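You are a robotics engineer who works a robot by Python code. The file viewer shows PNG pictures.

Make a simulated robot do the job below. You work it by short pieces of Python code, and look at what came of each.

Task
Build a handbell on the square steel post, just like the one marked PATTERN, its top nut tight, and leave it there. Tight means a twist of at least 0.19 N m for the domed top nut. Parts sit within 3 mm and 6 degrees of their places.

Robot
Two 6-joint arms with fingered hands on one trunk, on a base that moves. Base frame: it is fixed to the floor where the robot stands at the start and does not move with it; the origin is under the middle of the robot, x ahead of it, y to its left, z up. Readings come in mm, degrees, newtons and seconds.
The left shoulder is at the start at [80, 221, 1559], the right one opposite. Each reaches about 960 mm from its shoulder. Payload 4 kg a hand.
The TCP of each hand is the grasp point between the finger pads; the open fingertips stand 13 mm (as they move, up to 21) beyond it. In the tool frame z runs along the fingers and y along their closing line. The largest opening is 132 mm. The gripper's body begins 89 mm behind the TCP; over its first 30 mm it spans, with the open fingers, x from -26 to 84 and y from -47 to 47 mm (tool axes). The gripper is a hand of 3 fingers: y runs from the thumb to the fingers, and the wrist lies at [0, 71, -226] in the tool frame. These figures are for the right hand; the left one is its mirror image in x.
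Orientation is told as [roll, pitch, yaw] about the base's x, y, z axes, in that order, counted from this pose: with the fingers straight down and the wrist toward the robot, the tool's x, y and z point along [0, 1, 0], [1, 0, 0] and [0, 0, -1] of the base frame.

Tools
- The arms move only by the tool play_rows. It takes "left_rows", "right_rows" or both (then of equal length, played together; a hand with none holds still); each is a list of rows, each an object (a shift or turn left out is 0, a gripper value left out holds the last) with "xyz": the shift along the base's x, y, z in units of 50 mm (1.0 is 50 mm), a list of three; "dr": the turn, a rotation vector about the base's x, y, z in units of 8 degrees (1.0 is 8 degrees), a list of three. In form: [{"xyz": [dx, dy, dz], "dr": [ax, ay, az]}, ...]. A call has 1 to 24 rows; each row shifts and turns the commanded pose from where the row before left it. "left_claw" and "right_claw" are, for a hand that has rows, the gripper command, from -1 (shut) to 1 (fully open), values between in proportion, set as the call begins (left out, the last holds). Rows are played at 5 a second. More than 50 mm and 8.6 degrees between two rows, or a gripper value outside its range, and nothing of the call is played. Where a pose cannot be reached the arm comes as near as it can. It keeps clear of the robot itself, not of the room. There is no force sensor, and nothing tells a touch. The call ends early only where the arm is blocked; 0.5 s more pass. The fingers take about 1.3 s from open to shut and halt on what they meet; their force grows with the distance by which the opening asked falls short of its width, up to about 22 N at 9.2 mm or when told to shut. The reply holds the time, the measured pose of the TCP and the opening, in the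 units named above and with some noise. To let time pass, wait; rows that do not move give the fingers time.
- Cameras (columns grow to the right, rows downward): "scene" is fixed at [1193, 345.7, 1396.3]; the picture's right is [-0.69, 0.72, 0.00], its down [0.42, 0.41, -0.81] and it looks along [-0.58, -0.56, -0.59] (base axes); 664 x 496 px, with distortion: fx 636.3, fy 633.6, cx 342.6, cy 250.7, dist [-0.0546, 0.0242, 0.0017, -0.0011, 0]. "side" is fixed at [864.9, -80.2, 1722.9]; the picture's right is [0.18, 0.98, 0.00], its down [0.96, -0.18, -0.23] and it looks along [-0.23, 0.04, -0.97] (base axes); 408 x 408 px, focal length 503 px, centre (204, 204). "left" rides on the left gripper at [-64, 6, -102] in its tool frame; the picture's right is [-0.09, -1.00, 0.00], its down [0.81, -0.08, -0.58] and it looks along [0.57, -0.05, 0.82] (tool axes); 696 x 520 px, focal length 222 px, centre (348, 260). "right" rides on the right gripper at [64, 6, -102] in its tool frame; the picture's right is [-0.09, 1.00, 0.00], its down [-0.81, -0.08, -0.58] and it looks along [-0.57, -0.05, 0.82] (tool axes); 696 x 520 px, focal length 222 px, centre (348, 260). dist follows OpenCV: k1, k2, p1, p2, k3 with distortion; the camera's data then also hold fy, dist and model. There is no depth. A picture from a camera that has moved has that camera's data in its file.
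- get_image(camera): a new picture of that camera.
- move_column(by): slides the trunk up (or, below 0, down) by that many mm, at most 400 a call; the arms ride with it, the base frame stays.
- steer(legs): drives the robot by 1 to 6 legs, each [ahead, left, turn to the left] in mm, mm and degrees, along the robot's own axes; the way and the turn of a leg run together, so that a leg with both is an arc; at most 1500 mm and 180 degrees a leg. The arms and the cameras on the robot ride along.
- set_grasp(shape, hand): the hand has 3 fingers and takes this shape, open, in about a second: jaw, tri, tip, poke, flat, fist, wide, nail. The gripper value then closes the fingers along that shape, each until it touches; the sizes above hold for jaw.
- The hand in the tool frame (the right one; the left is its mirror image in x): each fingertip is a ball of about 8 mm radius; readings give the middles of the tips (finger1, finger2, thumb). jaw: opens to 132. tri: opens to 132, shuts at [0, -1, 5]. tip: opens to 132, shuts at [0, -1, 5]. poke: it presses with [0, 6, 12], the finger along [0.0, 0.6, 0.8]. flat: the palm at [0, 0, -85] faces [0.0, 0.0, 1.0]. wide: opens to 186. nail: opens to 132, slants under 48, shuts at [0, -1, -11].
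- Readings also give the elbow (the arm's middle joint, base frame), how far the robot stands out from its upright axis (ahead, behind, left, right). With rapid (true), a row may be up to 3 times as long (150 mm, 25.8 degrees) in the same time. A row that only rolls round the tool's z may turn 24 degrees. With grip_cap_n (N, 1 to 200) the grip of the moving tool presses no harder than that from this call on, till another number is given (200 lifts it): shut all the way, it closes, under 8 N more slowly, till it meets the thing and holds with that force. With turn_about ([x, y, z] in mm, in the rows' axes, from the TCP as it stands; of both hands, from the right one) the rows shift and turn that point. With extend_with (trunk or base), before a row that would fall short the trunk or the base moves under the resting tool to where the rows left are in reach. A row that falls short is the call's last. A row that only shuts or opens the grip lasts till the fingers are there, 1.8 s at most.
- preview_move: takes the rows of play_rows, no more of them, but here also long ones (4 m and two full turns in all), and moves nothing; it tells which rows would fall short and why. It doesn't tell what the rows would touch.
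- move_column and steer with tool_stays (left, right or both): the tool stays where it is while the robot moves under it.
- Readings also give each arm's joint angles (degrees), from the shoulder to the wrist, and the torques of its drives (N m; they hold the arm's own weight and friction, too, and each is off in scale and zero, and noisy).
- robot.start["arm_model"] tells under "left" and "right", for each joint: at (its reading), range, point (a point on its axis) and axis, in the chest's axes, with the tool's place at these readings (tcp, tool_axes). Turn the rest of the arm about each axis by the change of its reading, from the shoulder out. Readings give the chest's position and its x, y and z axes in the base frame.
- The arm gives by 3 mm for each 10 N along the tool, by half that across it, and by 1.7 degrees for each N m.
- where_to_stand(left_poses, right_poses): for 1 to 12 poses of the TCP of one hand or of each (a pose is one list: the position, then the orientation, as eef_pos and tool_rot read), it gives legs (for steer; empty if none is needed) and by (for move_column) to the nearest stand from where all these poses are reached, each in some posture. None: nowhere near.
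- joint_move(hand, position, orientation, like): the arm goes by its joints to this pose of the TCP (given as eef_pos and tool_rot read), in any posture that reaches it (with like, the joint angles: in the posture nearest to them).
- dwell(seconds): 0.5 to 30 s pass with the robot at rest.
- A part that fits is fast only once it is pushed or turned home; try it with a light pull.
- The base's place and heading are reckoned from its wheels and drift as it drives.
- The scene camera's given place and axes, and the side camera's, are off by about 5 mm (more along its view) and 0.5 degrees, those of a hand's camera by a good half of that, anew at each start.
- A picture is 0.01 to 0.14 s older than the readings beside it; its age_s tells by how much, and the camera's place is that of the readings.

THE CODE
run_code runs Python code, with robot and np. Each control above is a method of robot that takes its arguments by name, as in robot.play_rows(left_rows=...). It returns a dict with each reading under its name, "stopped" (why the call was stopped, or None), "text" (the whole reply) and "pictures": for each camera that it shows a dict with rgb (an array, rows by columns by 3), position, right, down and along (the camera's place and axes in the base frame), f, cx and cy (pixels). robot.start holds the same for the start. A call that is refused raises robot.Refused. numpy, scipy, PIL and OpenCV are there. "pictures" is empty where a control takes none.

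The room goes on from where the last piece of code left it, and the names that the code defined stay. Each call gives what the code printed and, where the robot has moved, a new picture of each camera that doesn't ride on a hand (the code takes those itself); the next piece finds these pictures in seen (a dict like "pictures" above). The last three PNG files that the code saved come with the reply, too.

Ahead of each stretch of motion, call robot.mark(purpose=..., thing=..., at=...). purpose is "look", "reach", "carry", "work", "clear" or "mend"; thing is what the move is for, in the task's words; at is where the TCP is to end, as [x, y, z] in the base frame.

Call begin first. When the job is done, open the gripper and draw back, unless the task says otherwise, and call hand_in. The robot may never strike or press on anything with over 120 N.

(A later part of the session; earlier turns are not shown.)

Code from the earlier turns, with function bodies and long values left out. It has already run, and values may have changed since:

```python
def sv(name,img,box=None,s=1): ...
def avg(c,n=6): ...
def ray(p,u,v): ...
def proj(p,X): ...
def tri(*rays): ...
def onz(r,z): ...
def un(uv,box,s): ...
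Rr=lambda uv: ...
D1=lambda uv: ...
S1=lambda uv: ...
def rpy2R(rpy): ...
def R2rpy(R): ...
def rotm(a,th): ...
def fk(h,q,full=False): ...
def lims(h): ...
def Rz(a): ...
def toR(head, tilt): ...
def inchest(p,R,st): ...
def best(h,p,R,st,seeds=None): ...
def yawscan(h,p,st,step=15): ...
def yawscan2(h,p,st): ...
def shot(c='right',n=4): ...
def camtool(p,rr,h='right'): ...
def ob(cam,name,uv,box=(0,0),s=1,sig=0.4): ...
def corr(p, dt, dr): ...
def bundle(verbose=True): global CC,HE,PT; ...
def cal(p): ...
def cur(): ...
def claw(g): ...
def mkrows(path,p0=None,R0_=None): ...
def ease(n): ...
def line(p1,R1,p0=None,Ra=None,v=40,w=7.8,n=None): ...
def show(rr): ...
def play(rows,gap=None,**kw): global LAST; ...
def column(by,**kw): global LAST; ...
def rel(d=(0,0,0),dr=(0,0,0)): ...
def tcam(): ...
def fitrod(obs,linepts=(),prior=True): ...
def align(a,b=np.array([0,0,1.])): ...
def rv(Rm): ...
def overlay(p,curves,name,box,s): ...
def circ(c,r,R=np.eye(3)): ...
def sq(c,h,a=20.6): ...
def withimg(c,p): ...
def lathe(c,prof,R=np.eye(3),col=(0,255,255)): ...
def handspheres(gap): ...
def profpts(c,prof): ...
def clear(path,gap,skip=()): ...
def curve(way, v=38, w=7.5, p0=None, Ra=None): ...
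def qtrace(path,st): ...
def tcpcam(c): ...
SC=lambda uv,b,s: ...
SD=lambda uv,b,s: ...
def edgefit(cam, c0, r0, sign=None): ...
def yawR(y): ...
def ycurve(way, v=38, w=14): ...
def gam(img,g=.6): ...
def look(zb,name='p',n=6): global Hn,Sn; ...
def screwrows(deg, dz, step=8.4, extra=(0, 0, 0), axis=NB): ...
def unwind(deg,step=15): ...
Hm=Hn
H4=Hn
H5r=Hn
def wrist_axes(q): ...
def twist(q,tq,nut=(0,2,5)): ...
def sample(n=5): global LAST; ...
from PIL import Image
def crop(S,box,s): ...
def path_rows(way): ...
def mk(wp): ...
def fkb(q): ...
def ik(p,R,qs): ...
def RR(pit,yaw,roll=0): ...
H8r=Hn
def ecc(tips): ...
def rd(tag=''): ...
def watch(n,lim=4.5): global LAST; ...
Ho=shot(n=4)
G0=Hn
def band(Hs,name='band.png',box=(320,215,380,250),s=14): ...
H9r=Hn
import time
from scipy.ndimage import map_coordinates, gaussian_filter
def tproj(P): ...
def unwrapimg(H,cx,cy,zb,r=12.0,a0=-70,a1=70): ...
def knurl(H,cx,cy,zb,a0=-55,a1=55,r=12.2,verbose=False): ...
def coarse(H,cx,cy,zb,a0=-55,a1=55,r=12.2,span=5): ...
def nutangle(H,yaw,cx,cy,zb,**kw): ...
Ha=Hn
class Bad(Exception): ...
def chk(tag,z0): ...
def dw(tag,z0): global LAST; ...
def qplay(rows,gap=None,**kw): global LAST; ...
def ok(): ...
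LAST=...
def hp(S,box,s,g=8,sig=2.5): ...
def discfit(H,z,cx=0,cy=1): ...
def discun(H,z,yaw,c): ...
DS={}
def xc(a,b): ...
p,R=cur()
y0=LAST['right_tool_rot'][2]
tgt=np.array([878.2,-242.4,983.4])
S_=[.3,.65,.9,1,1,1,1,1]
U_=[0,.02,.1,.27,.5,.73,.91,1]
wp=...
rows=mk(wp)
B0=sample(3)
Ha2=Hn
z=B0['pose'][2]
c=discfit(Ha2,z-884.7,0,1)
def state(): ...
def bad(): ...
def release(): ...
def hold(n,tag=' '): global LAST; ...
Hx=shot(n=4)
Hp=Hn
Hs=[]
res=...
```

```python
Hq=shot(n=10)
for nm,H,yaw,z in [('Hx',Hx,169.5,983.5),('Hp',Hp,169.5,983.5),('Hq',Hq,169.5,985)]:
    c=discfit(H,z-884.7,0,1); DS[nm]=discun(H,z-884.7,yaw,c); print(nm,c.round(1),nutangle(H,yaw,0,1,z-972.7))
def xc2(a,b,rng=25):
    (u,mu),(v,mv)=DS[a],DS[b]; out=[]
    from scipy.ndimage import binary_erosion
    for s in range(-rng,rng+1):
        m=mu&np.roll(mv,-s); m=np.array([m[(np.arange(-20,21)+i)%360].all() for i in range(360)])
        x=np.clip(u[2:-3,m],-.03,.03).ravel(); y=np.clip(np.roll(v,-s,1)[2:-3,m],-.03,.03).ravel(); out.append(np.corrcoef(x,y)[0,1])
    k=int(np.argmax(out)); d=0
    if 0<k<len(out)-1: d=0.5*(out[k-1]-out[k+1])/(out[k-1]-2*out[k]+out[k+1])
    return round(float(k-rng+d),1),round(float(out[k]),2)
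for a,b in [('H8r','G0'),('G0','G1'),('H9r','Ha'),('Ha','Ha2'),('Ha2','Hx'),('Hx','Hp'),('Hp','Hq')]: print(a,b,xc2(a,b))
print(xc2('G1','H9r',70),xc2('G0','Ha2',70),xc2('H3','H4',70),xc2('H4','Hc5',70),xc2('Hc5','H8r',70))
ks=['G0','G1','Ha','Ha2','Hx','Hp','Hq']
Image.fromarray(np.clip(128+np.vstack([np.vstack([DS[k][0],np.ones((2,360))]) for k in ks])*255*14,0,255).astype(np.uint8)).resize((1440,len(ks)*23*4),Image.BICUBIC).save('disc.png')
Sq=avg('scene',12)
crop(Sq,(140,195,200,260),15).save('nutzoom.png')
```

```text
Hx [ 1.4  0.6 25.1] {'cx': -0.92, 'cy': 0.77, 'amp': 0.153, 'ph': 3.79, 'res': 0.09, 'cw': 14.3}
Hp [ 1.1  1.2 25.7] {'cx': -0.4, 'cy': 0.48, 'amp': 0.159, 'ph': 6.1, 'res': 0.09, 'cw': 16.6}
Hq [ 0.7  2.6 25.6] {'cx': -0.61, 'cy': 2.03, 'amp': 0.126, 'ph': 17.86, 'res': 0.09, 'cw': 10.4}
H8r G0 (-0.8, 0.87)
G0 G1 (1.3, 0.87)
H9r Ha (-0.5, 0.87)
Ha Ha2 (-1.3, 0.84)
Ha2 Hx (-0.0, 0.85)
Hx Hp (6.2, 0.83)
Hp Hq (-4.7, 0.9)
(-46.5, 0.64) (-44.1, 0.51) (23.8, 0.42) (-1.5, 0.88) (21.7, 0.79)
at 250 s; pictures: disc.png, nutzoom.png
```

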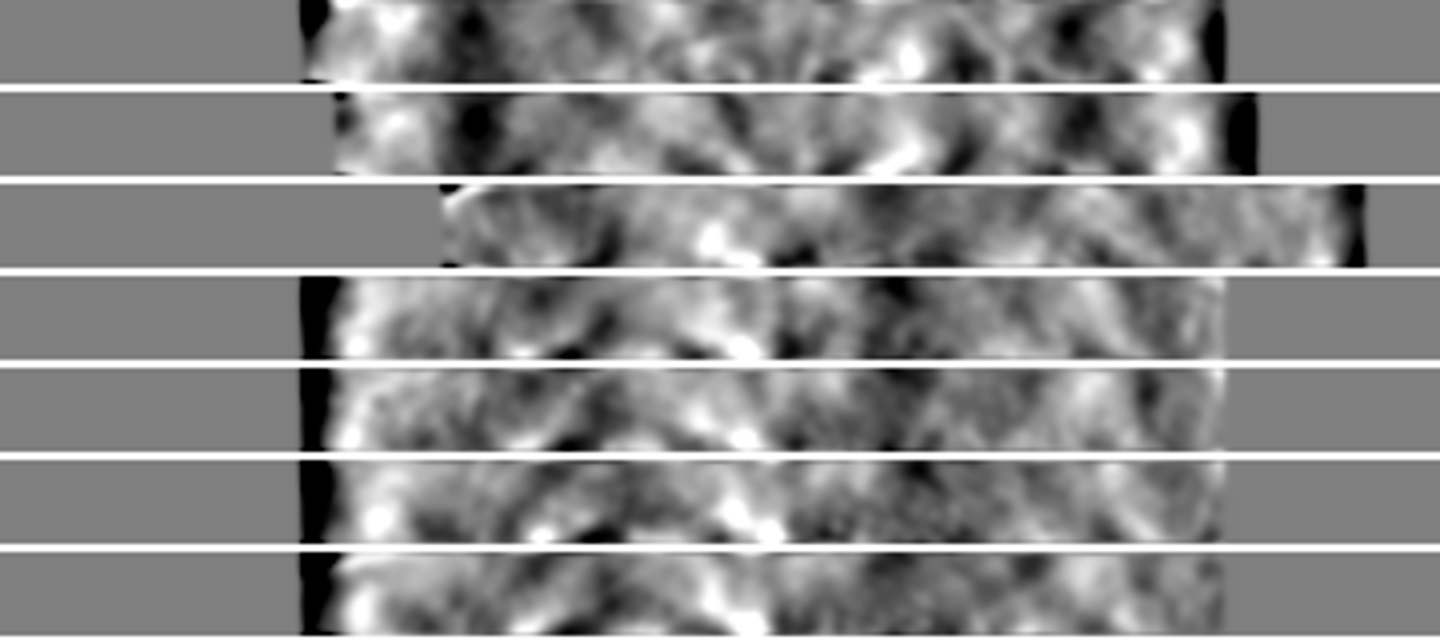

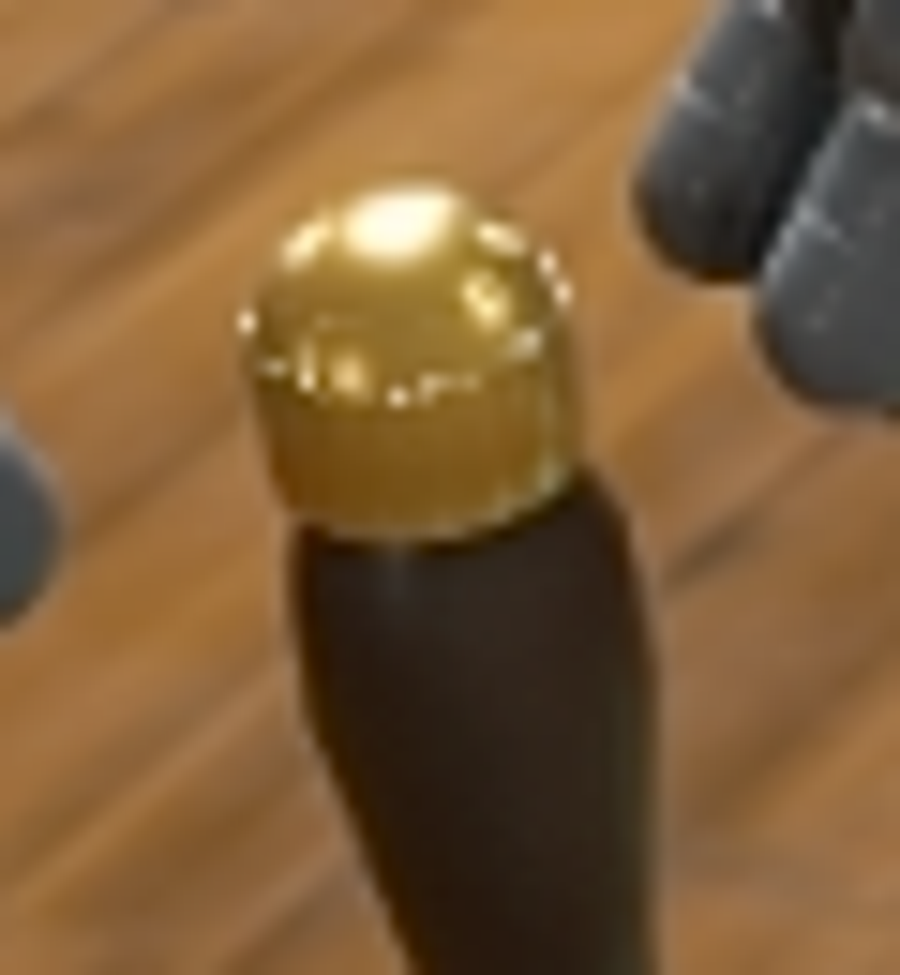

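```python
names=[k for k,v in list(globals().items()) if isinstance(v,dict) and 'rgb' in v and getattr(v['rgb'],'shape',(0,))[:2]==(520,696)]
for k in names: print(k,np.round(globals()[k]['position'],0),end='; ')
print()
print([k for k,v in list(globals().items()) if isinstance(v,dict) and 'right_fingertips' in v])
print({k:np.round(v,1).tolist() for k,v in PT.items() if np.size(v)<=4})
```

```text
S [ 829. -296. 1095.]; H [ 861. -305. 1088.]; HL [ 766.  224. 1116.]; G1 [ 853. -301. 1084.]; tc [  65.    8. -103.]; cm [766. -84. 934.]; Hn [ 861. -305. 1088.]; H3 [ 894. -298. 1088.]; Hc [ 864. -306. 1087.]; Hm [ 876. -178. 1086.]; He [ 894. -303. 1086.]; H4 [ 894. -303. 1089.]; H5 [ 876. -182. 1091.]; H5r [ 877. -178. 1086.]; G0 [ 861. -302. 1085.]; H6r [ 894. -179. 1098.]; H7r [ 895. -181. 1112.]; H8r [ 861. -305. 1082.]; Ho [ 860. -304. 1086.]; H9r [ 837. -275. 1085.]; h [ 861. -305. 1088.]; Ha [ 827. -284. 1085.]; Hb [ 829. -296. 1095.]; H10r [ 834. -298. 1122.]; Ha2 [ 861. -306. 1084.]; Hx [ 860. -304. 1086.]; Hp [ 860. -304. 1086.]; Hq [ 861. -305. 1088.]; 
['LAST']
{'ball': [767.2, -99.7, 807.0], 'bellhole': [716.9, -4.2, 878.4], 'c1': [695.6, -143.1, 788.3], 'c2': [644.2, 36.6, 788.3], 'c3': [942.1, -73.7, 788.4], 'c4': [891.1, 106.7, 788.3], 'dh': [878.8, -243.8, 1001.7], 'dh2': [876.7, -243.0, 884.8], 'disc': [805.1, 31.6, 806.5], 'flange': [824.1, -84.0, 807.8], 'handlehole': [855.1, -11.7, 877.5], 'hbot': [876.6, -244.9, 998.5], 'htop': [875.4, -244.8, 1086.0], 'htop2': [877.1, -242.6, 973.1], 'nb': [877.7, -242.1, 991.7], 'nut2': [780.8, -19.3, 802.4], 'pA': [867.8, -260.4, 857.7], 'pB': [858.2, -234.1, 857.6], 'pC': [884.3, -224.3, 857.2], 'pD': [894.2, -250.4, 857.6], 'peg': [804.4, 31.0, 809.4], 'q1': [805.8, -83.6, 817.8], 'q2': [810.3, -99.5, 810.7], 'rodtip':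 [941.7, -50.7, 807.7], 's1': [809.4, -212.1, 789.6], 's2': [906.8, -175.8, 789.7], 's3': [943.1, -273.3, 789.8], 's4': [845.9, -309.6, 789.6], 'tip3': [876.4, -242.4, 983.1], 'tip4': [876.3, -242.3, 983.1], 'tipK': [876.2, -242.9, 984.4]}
at 250 s; pictures: none, as the robot has not moved
```

```python
import os,glob
fs=sorted(glob.glob('*.png'),key=os.path.getmtime)
print(os.getcwd())
print([(f,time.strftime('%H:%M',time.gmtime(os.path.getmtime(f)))) for f in fs[-45:]])
```

```text
/workdir/runs/start0
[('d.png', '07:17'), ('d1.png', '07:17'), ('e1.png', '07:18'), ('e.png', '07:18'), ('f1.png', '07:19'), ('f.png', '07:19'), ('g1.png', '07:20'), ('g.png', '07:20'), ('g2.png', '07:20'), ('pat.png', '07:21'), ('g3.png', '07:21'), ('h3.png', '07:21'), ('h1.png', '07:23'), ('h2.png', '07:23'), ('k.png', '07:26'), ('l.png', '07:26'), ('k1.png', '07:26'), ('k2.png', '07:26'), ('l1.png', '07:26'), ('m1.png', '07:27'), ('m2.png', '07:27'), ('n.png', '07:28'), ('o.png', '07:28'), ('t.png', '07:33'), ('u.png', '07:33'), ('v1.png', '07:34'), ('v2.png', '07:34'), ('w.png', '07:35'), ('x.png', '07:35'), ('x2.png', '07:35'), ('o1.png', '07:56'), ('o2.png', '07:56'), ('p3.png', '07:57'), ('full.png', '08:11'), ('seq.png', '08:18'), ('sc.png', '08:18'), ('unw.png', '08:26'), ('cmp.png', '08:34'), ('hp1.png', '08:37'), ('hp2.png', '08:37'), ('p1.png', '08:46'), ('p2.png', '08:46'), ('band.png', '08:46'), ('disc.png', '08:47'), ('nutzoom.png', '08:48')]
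at 250 s; pictures: none, as the robot has not moved
```

View /workdir/runs/start0/o2.png

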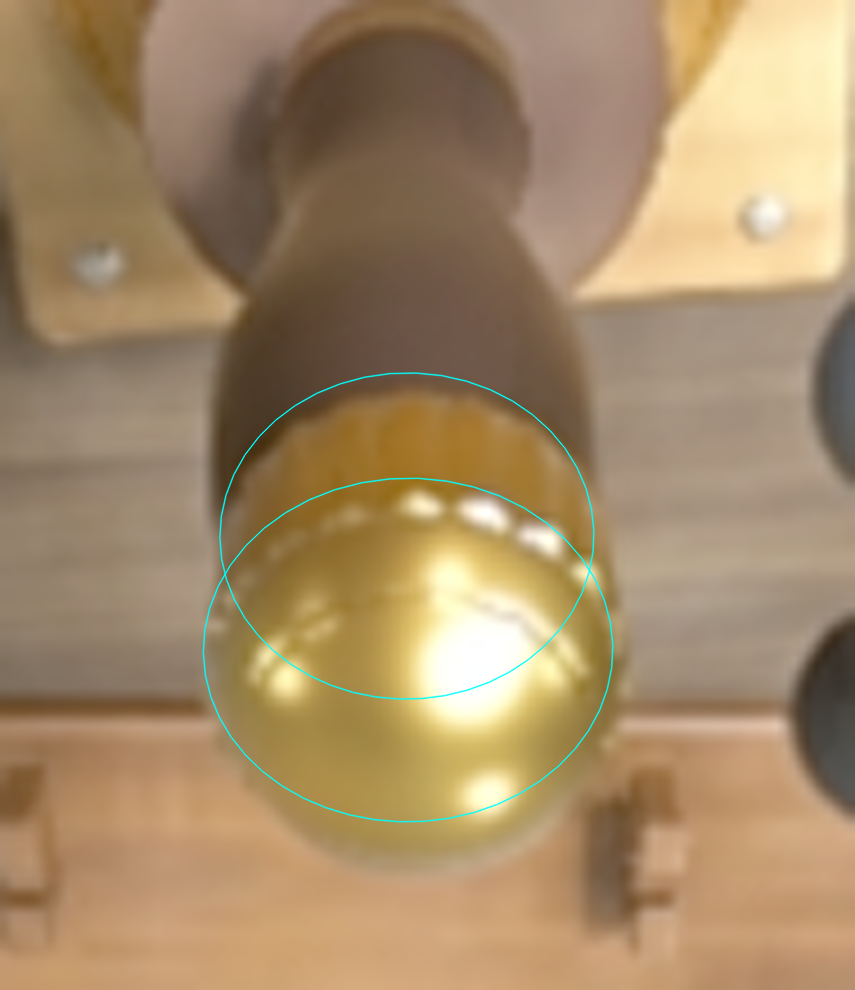

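View /workdir/runs/start0/o1.png

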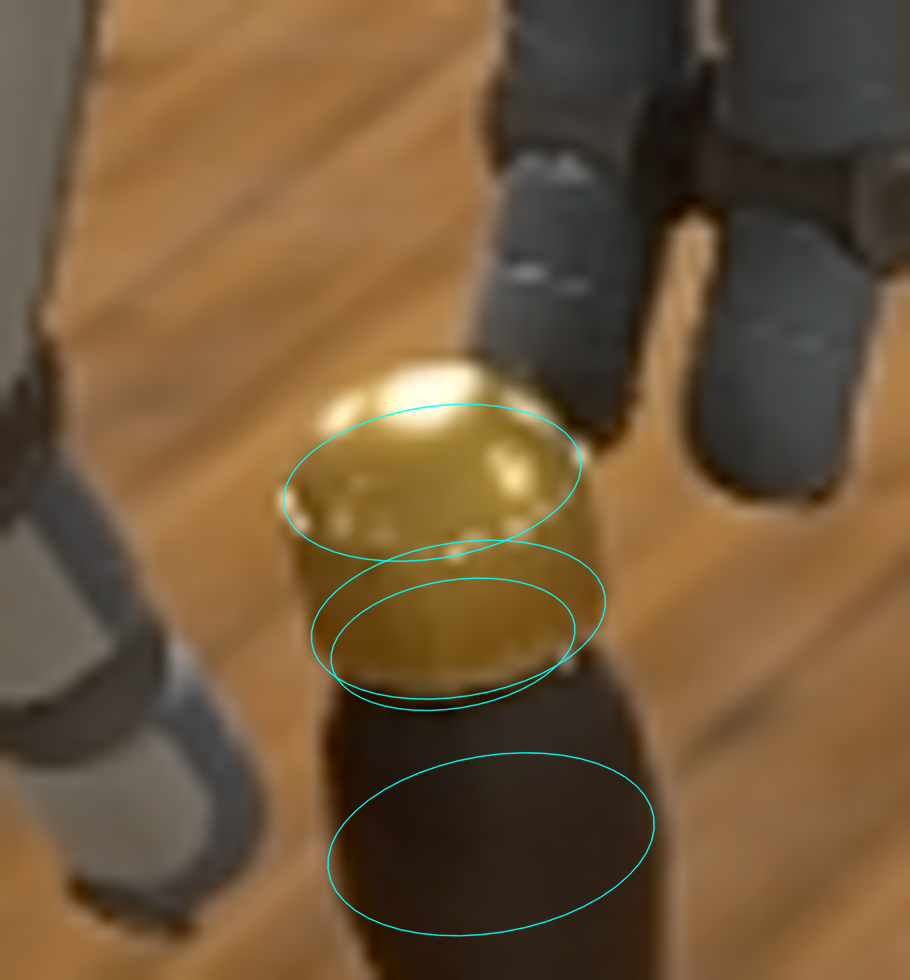

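View /workdir/runs/start0/pat.png

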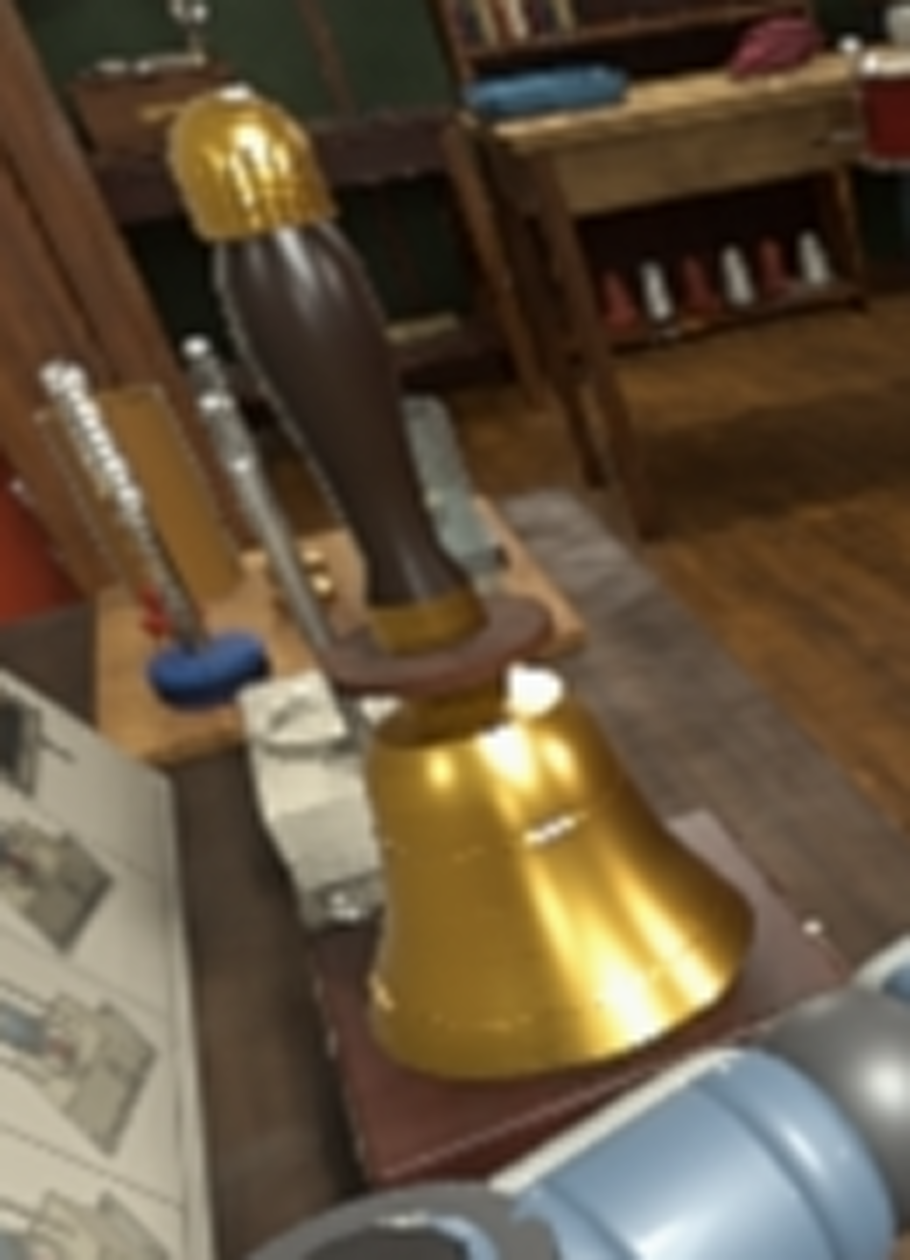

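```python
def rollrows(angs):
    p,R=cur(); return [rel((0,0,0),R[:,2]*a) for a in angs]
robot.mark(purpose='work',thing='domed top nut',at=[876.7,-244,985.6])
play([rel((-1.5,0.3,0.2)),rel((0,0,0.01))],gap=30)
Hb4=shot(n=6); y_a=LAST['right_tool_rot'][2]; k0=nutangle(Hb4,y_a,0,0.5,12.7,a1=25); print(k0)
qplay(rollrows([0.7,0.7,0.7,23.5,23.5]),gap=15,grip_cap_n=22); rd('twisted'); print('gap',LAST['right_finger_gap'],LAST['stopped'])
print(release()); rd('open')
look(972.7,n=8); Haf=Hn
y_b=LAST['right_tool_rot'][2]; z=LAST['right_eef_pos'][2]
k1=nutangle(Haf,y_b,0,0.5,z-972.7); print(k1,'hand turned',round(y_a-y_b,1),'nut advance mod 18',round((k1['cw']-k0['cw'])%18,1))
c=discfit(Haf,z-884.7,0,1); DS['t1']=discun(Haf,z-884.7,y_b,c); print('disc',xc2('Hq','t1',70))
```

```text
t 250.7 stopped None pos [877.1, -244.1, 986.1] rot [0.3, -0.1, 169.5] gap 28.0 tips [[12.3, 19.2, 3.4], [-11.8, 17.6, 4.0], [-0.5, -18.7, 2.7]]
   q [11.6, 13.5, 0.0, 80.1, -14.7, -55.9, -157.0] tq [3.65, 14.34, -0.19, 10.33, -0.34, 0.23, 0.02] chest [195.2, -118.6, 1585.8]
{'cx': -1.0, 'cy': 0.61, 'amp': 0.135, 'ph': 0.49, 'res': 0.06, 'cw': 11.0}
twisted t 252.5 pos [877.9, -241.9, 988.0] yaw 120.7 tips [[11.8, 15.5, 4.9], [-12.5, 13.1, 3.5], [0.0, -15.6, 4.2]] nut [ 0.9  1.9 17.5] tw 0.13 F [0.6 1.  0.3] tq [2.73, 13.69, -0.53, 8.57, 0.22, -0.23, 0.06]
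gap 15.5 None
t 253.5 stopped None pos [877.0, -240.7, 986.6] rot [0.2, 0.6, 120.5] gap 55.0 tips [[12.4, 36.5, 5.3], [-11.8, 35.3, 5.2], [0.2, -37.6, 3.8]]
   q [6.5, 20.7, 0.0, 69.8, -39.2, -79.4, -103.3] tq [2.68, 15.97, -0.42, 9.8, -0.84, 0.04, -0.09] chest [195.2, -118.1, 1585.7]
opened
open t 253.5 pos [877.0, -240.7, 986.6] yaw 120.5 tips [[12.4, 36.5, 5.3], [-11.8, 35.3, 5.2], [0.2, -37.6, 3.8]] nut [ 2.1  0.1 37.8] tw -0.02 F [ 0.7 -3.3 -1. ] tq [2.68, 15.97, -0.42, 9.8, -0.84, 0.04, -0.09]
{'cx': 0.27, 'cy': -0.72, 'amp': 0.124, 'ph': 13.23, 'res': 0.1, 'cw': 0.7} hand turned 49.0 nut advance mod 18 7.7
disc (1.9, 0.82)
at 254 s; pictures: scene, side, p1.png, p2.png
```

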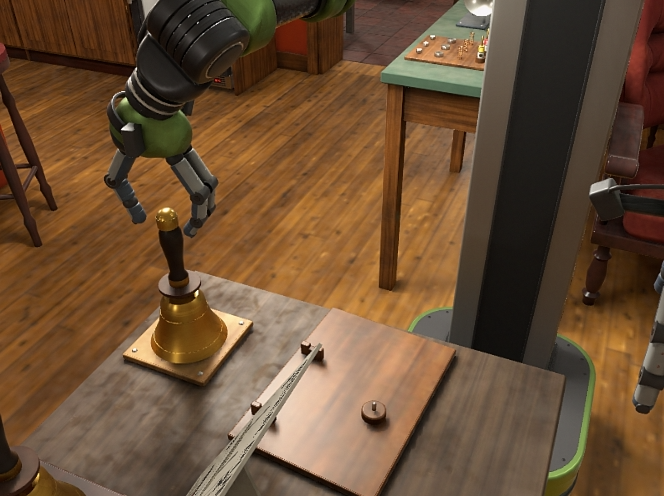

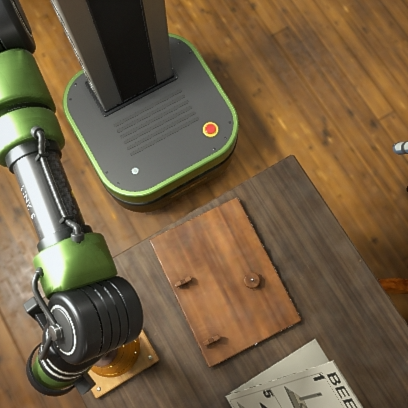

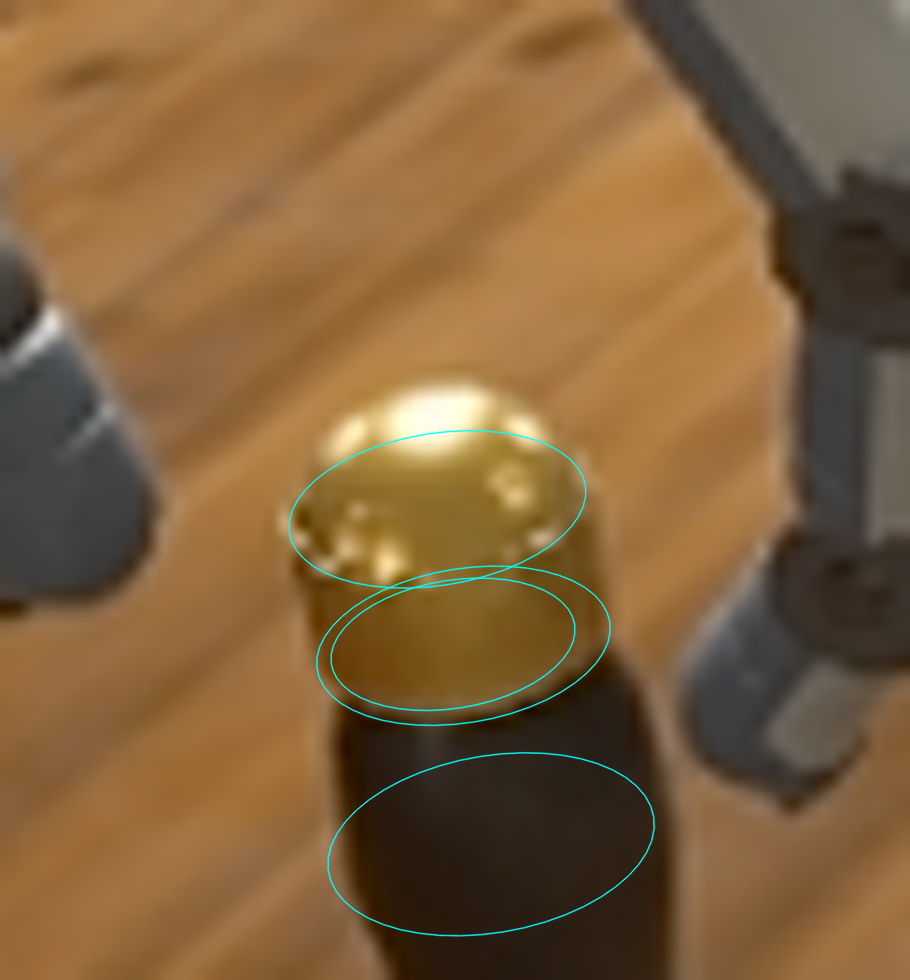

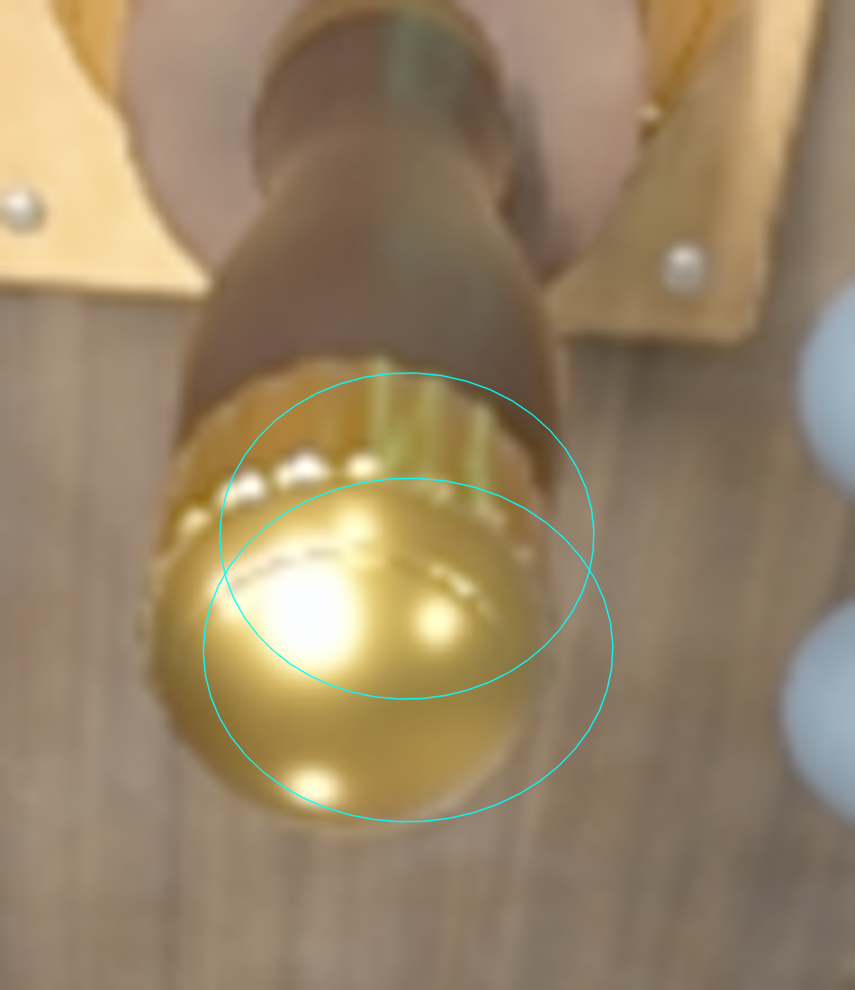

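```python
band([Hb4,G0,Hm],box=(290,200,415,290),s=5)
```

```text
at 254 s; pictures: band.png
```

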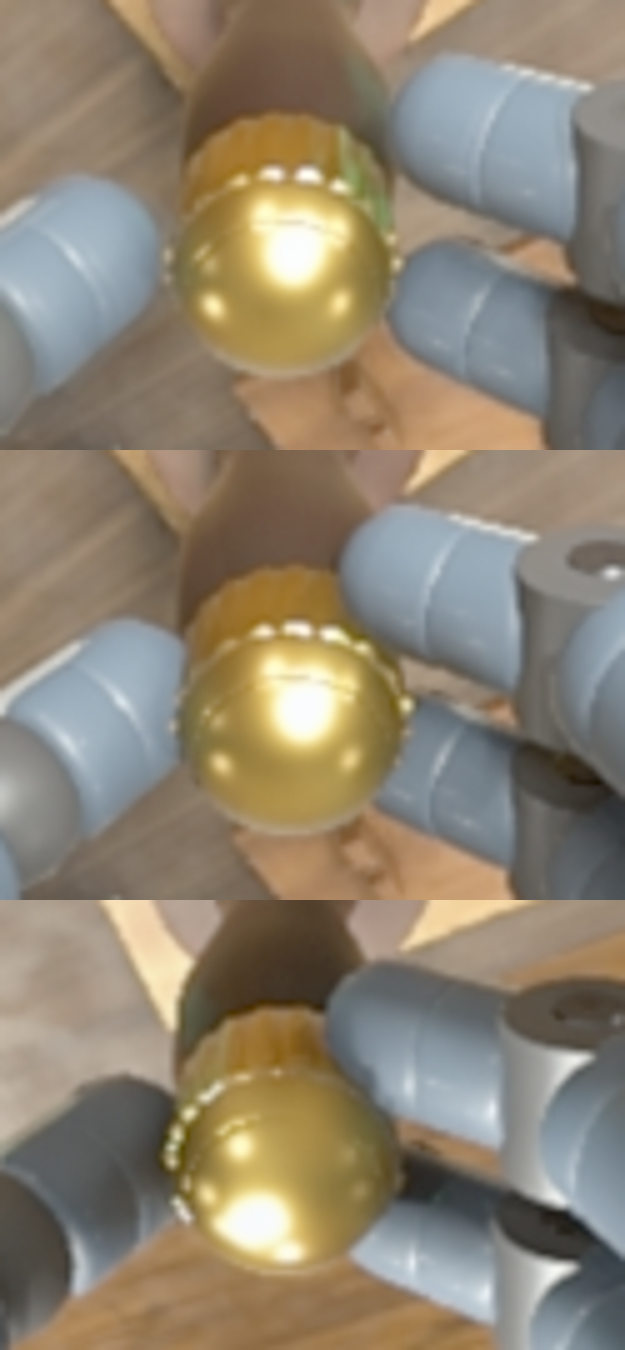

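```python
def twist_once(angs,gap,target=(-0.6,0.3),zt=985.8,k=None,tag='t'):
    global Haf
    p,R=cur(); d=R@np.array([k['cx']-target[0],k['cy']-target[1],0]); d[2]=np.clip(zt-p[2],-1.5,1.5)*0.7
    play([rel(d),rel((0,0,0.01))],gap=30)
    Hb4=shot(n=5); y_a=LAST['right_tool_rot'][2]; k0=nutangle(Hb4,y_a,0,0.5,LAST['right_eef_pos'][2]-972.7,a1=25); print(k0)
    qplay(rollrows([0.7,0.7,0.7]+angs),gap=gap,grip_cap_n=22); rd('twisted'); print('gap',LAST['right_finger_gap'],LAST['stopped'])
    print(release()); rd('open')
    look(972.7,n=8); Haf=Hn
    y_b=LAST['right_tool_rot'][2]; z=LAST['right_eef_pos'][2]
    k1=nutangle(Haf,y_b,0,0.5,z-972.7); print(k1,'hand turned',round(y_a-y_b,1),'nut advance mod 18',round((k1['cw']-k0['cw'])%18,1))
    return k1
k2=twist_once([21.7,21.7,21.7],13,k=k1)
```

```text
t 254.5 stopped None pos [876.1, -243.9, 985.3] rot [0.2, 0.6, 120.5] gap 29.5 tips [[12.4, 21.0, 4.3], [-12.2, 20.7, 4.3], [0.6, -19.9, 1.9]]
   q [6.6, 20.5, 0.0, 70.0, -39.2, -79.4, -103.5] tq [3.51, 16.49, -0.52, 10.2, -0.71, 0.03, -0.1] chest [195.4, -118.0, 1585.7]
{'cx': -0.05, 'cy': 0.37, 'amp': 0.115, 'ph': 11.55, 'res': 0.06, 'cw': 17.0}
twisted t 256.4 pos [875.9, -243.9, 988.6] yaw 52.9 tips [[12.2, 7.0, 2.6], [-11.7, 18.3, 4.4], [0.3, -9.9, 1.1]] nut [-3.3  5.2 15.6] tw -0.30 F [-1.5  2.9  0.9] tq [3.31, 19.95, -1.52, 8.84, 0.21, 0.83, -0.12]
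gap 16.1 None
t 257.5 stopped None pos [877.4, -245.5, 985.9] rot [-0.6, 0.3, 53.4] gap 56.0 tips [[12.4, 36.2, 5.2], [-11.6, 34.9, 5.4], [-0.2, -36.8, 4.2]]
   q [8.9, 36.3, 0.0, 44.3, -28.0, -109.9, -44.7] tq [3.49, 20.11, -0.43, 9.56, -0.5, -0.29, -0.03] chest [195.4, -117.7, 1585.7]
opened
open t 257.5 pos [877.4, -245.5, 985.9] yaw 53.4 tips [[12.4, 36.2, 5.2], [-11.6, 34.9, 5.4], [-0.2, -36.8, 4.2]] nut [ 2.3  0.4 37.2] tw -0.10 F [-0.6 -2.3 -0.7] tq [3.49, 20.11, -0.43, 9.56, -0.5, -0.29, -0.03]
{'cx': 1.17, 'cy': 0.96, 'amp': 0.15, 'ph': 5.13, 'res': 0.12, 'cw': 5.7} hand turned 67.1 nut advance mod 18 6.7
at 258 s; pictures: scene, side, p1.png, p2.png
```

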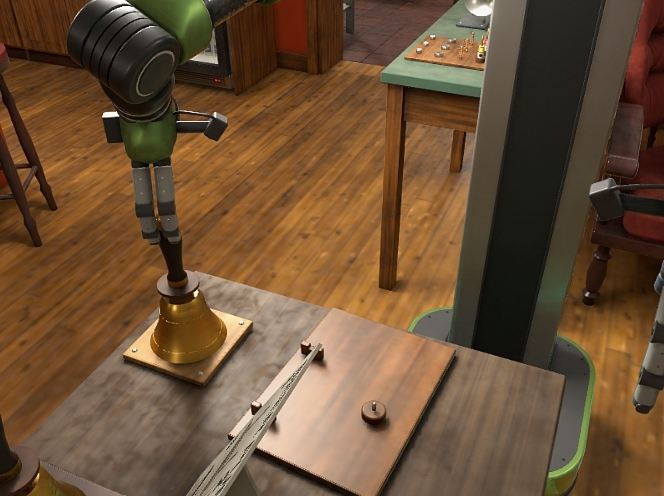

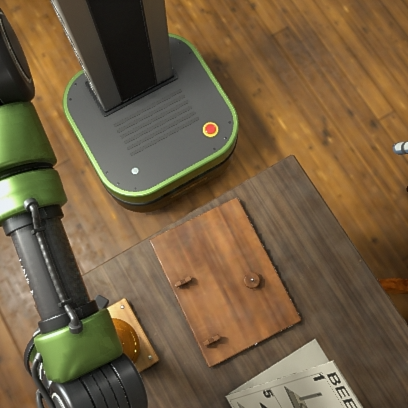

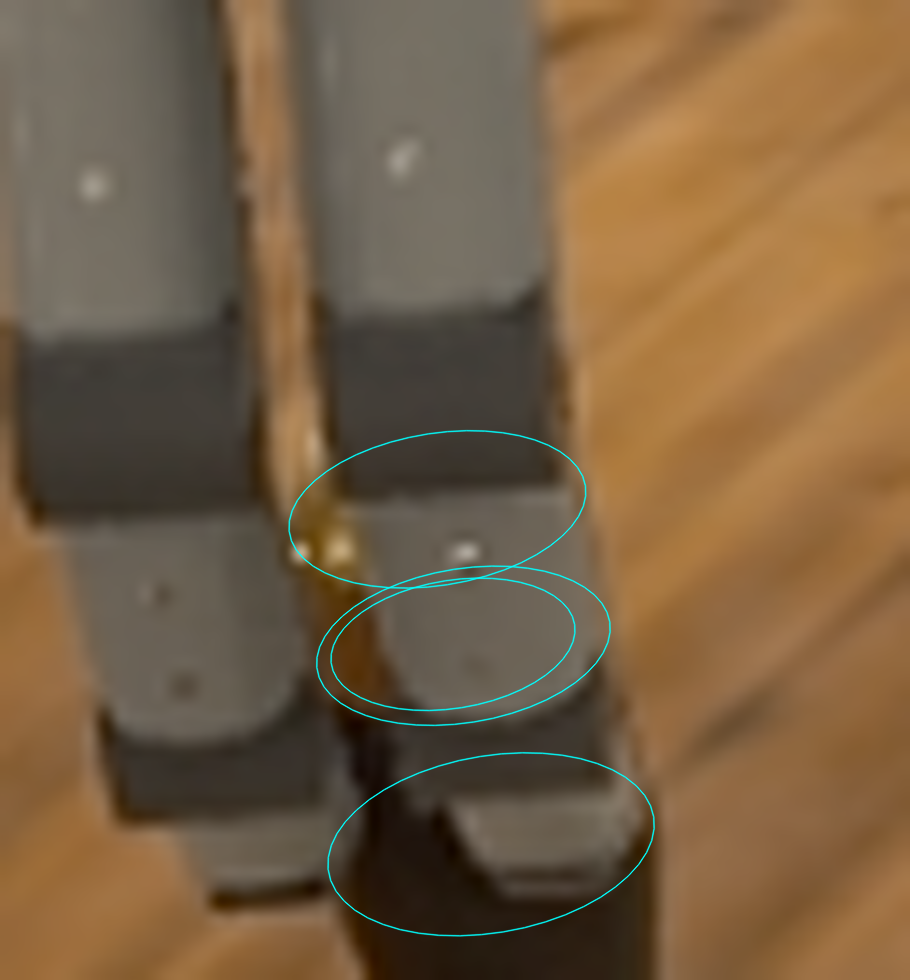

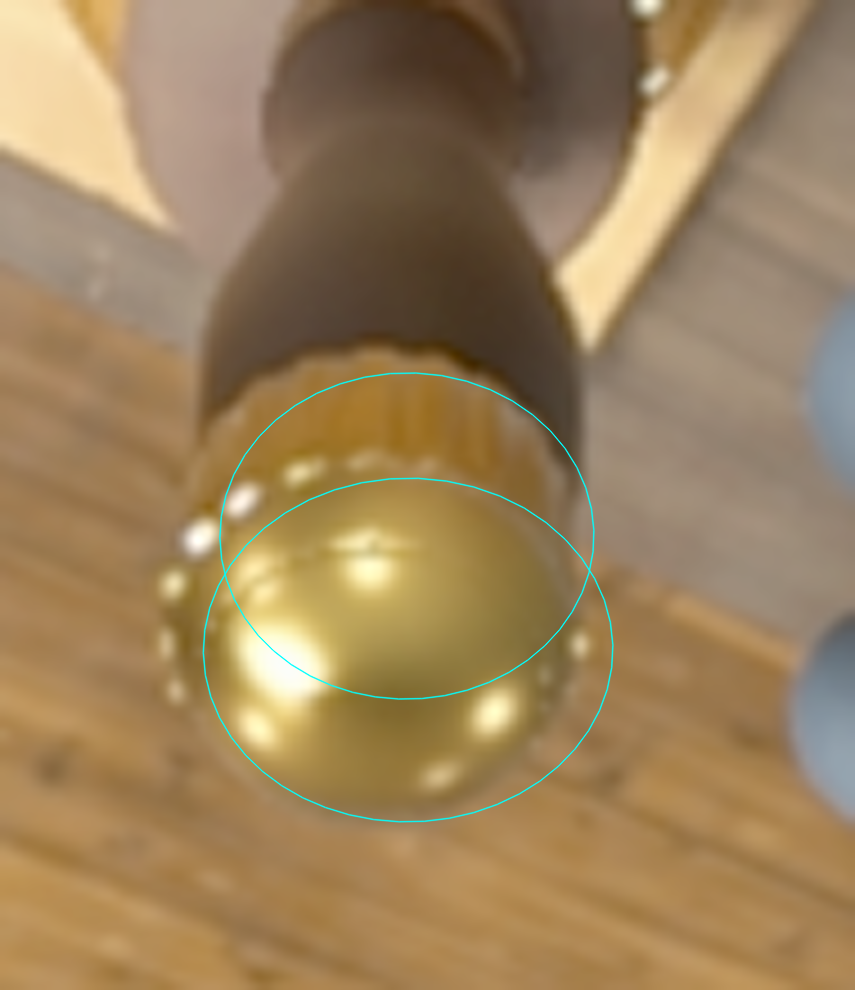

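```python
k3=twist_once([23.6,23.6,23.6],15,k=k2,target=(-0.4,0.3))
```

```text
t 258.5 stopped None pos [876.6, -242.6, 985.1] rot [-0.6, 0.3, 53.4] gap 30.0 tips [[12.6, 20.9, 4.0], [-11.7, 20.8, 3.2], [0.2, -20.2, 2.5]]
   q [8.7, 36.2, 0.0, 44.4, -27.9, -110.0, -44.5] tq [2.71, 20.66, -1.4, 9.22, -0.42, -0.32, 0.0] chest [195.9, -117.7, 1585.7]
{'cx': -0.47, 'cy': 0.11, 'amp': 0.183, 'ph': 5.01, 'res': 0.05, 'cw': 5.6}
twisted t 260.7 pos [877.9, -239.8, 987.0] yaw -19.4 tips [[12.5, 9.2, 2.9], [-12.1, 16.7, 5.4], [0.0, -14.1, 3.3]] nut [-3.   2.5 16.9] tw -0.09 F [-1.4 -0.6 -0.2] tq [4.83, 18.82, -0.48, 8.41, -0.25, -0.27, 0.05]
gap 15.6 None
t 263.1 stopped None pos [876.1, -242.3, 986.2] rot [-0.4, -0.6, -19.5] gap 56.1 tips [[12.1, 35.7, 5.4], [-11.9, 35.7, 4.6], [0.1, -36.0, 4.3]]
   q [16.6, 40.1, 0.0, 37.8, 15.3, -114.1, 24.7] tq [4.0, 19.44, -1.38, 9.74, 0.2, -0.42, -0.1] chest [195.0, -118.2, 1585.4]
opened
open t 263.1 pos [876.1, -242.3, 986.2] yaw -19.5 tips [[12.1, 35.7, 5.4], [-11.9, 35.7, 4.6], [0.1, -36.0, 4.3]] nut [ 0.1  0.9 36.9] tw -0.10 F [ 0.1 -1.8 -0.5] tq [4.0, 19.44, -1.38, 9.74, 0.2, -0.42, -0.1]
{'cx': -0.98, 'cy': 0.13, 'amp': 0.163, 'ph': 11.84, 'res': 0.16, 'cw': 13.3} hand turned 72.9 nut advance mod 18 7.7
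at 263 s; pictures: scene, side, p1.png, p2.png
```

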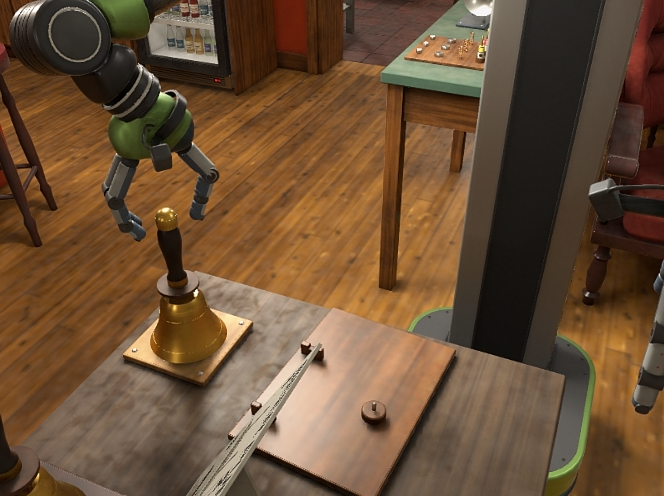

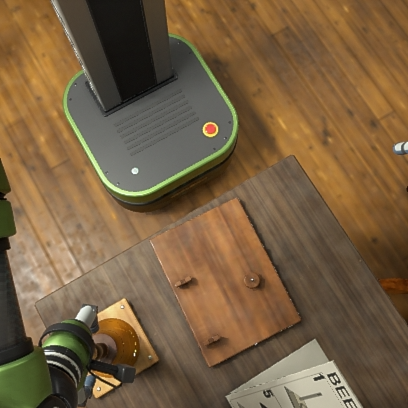

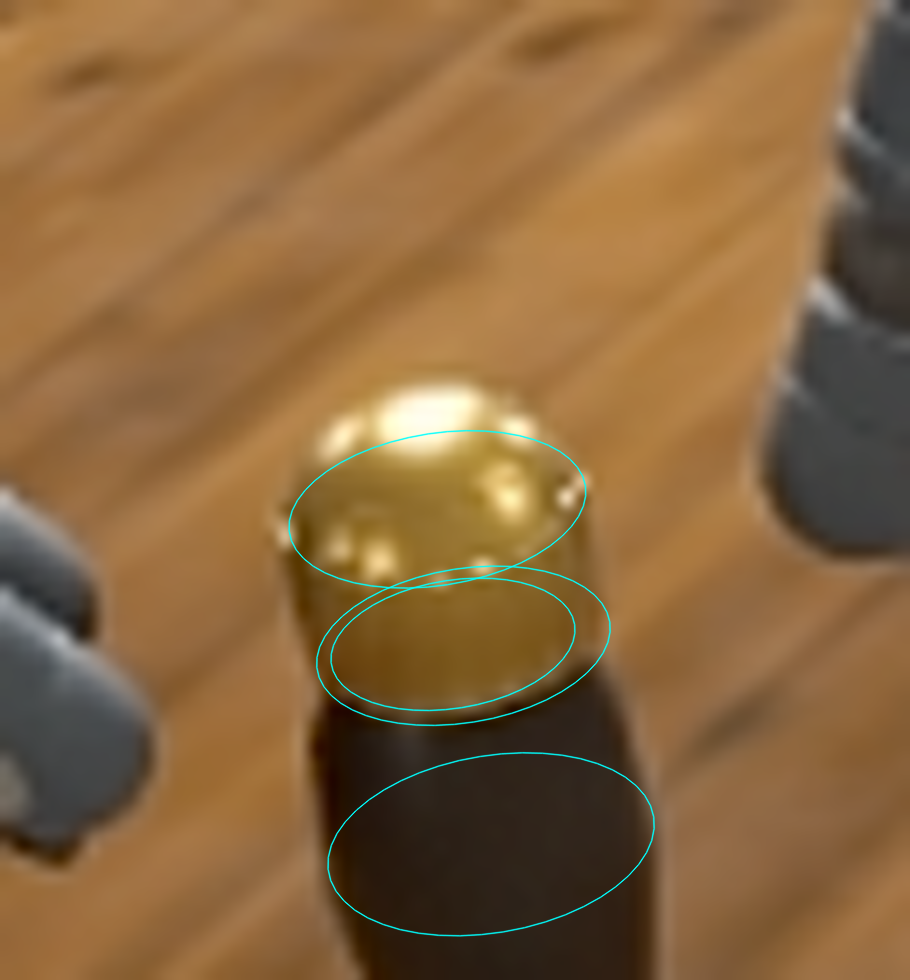

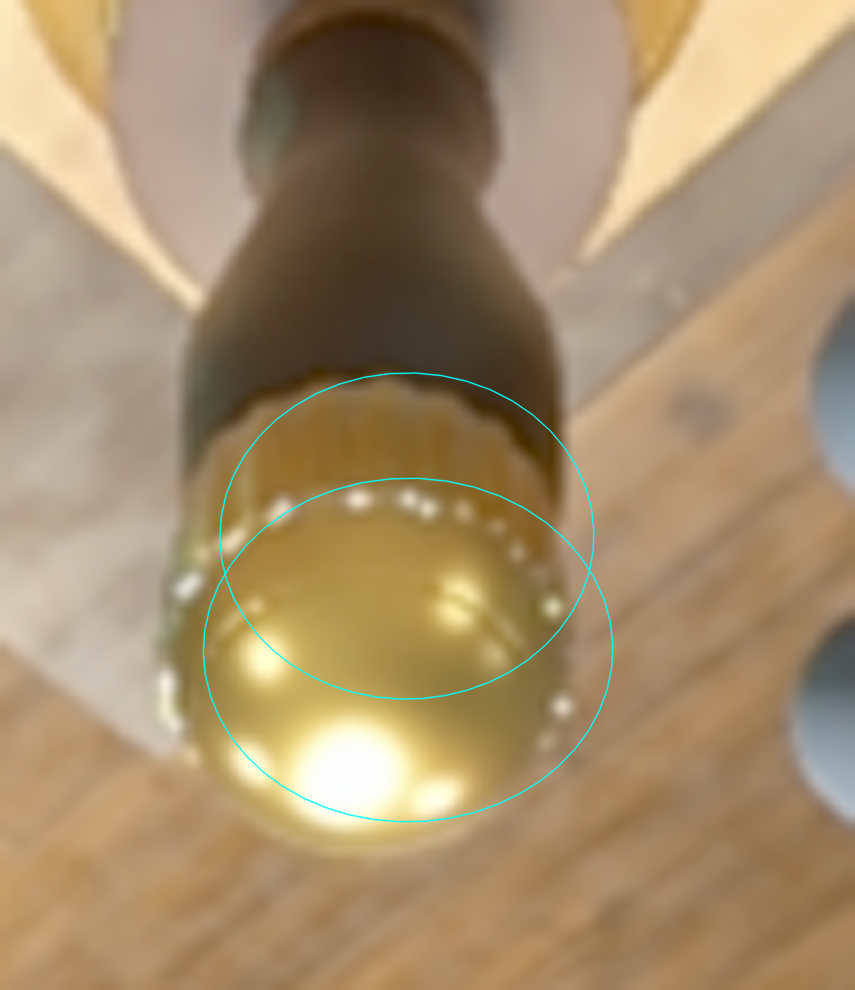

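```python
def edge(H,cx,cy,zb,a0=-60,a1=60,r=12.2):
    k=knurl(H,*coarse(H,cx,cy,zb,a0=max(a0,-55),a1=min(a1,55)),zb,a0=max(a0,-55),a1=min(a1,55),r=r); cx,cy=k['cx'],k['cy']
    im=H['rgb'][...,0].astype(float)-0.3*H['rgb'][...,2]
    A=np.radians(np.arange(a0,a1+.1,1.0)); rr=np.arange(-2.5,3.01,.05); E=[]
    for a in A:
        uv=tproj(np.c_[cx+(r+rr)*np.cos(a),cy+(r+rr)*np.sin(a),np.full(len(rr),zb)]); v=map_coordinates(im,[uv[:,1],uv[:,0]],order=3)
        g=-np.gradient(gaussian_filter(v,4)); kk=np.argmax(g[25:-25])+25
        w=np.clip(g-0.5*g[kk],0,None); w[np.abs(np.arange(len(g))-kk)>18]=0; E.append((w*rr).sum()/max(w.sum(),1e-9))
    return A,np.array(E),cx,cy
def harm(A,E,N):
    X=np.c_[np.ones(len(A)),np.cos(A),np.sin(A),np.cos(2*A),np.sin(2*A),np.cos(N*A),np.sin(N*A)]
    c=np.linalg.lstsq(X,E,rcond=None)[0]; return np.hypot(c[-2],c[-1]),(np.degrees(np.arctan2(c[-1],c[-2]))/N)%(360/N)
Ns=np.arange(14,27,.25); tot=np.zeros(len(Ns))
for nm,H,a,b,z in [('H4',H4,1,0,14),('H5r',H5r,.5,1,13.4),('H8r',H8r,0,1,8.2),('Ho',Ho,0,1,10.7),('H9r',H9r,12.4,.5,10.4),('Ha',Ha,.6,-.8,11),('Ha2',Ha2,-1,2,9.5),('Hx',Hx,-1,1,10.8),('Hp',Hp,0,.5,11),('Hq',Hq,-.6,2,12.5),('Haf',Haf,-1,0,13.4)]:
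    A,E,cx,cy=edge(H,a,b,z,-52,52); am_=np.array([harm(A,E,N)[0] for N in Ns]); tot+=am_**2; print(nm,Ns[am_.argmax()],am_.max().round(3))
print('best',Ns[tot.argmax()])
```

```text
H4 19.0 0.184
H5r 18.75 0.16
H8r 19.0 0.151
Ho 19.0 0.153
H9r 18.75 0.159
Ha 18.75 0.145
Ha2 18.75 0.122
Hx 18.75 0.178
Hp 19.0 0.166
Hq 19.0 0.14
Haf 18.75 0.203
best 18.75
at 263 s; pictures: none, as the robot has not moved
```

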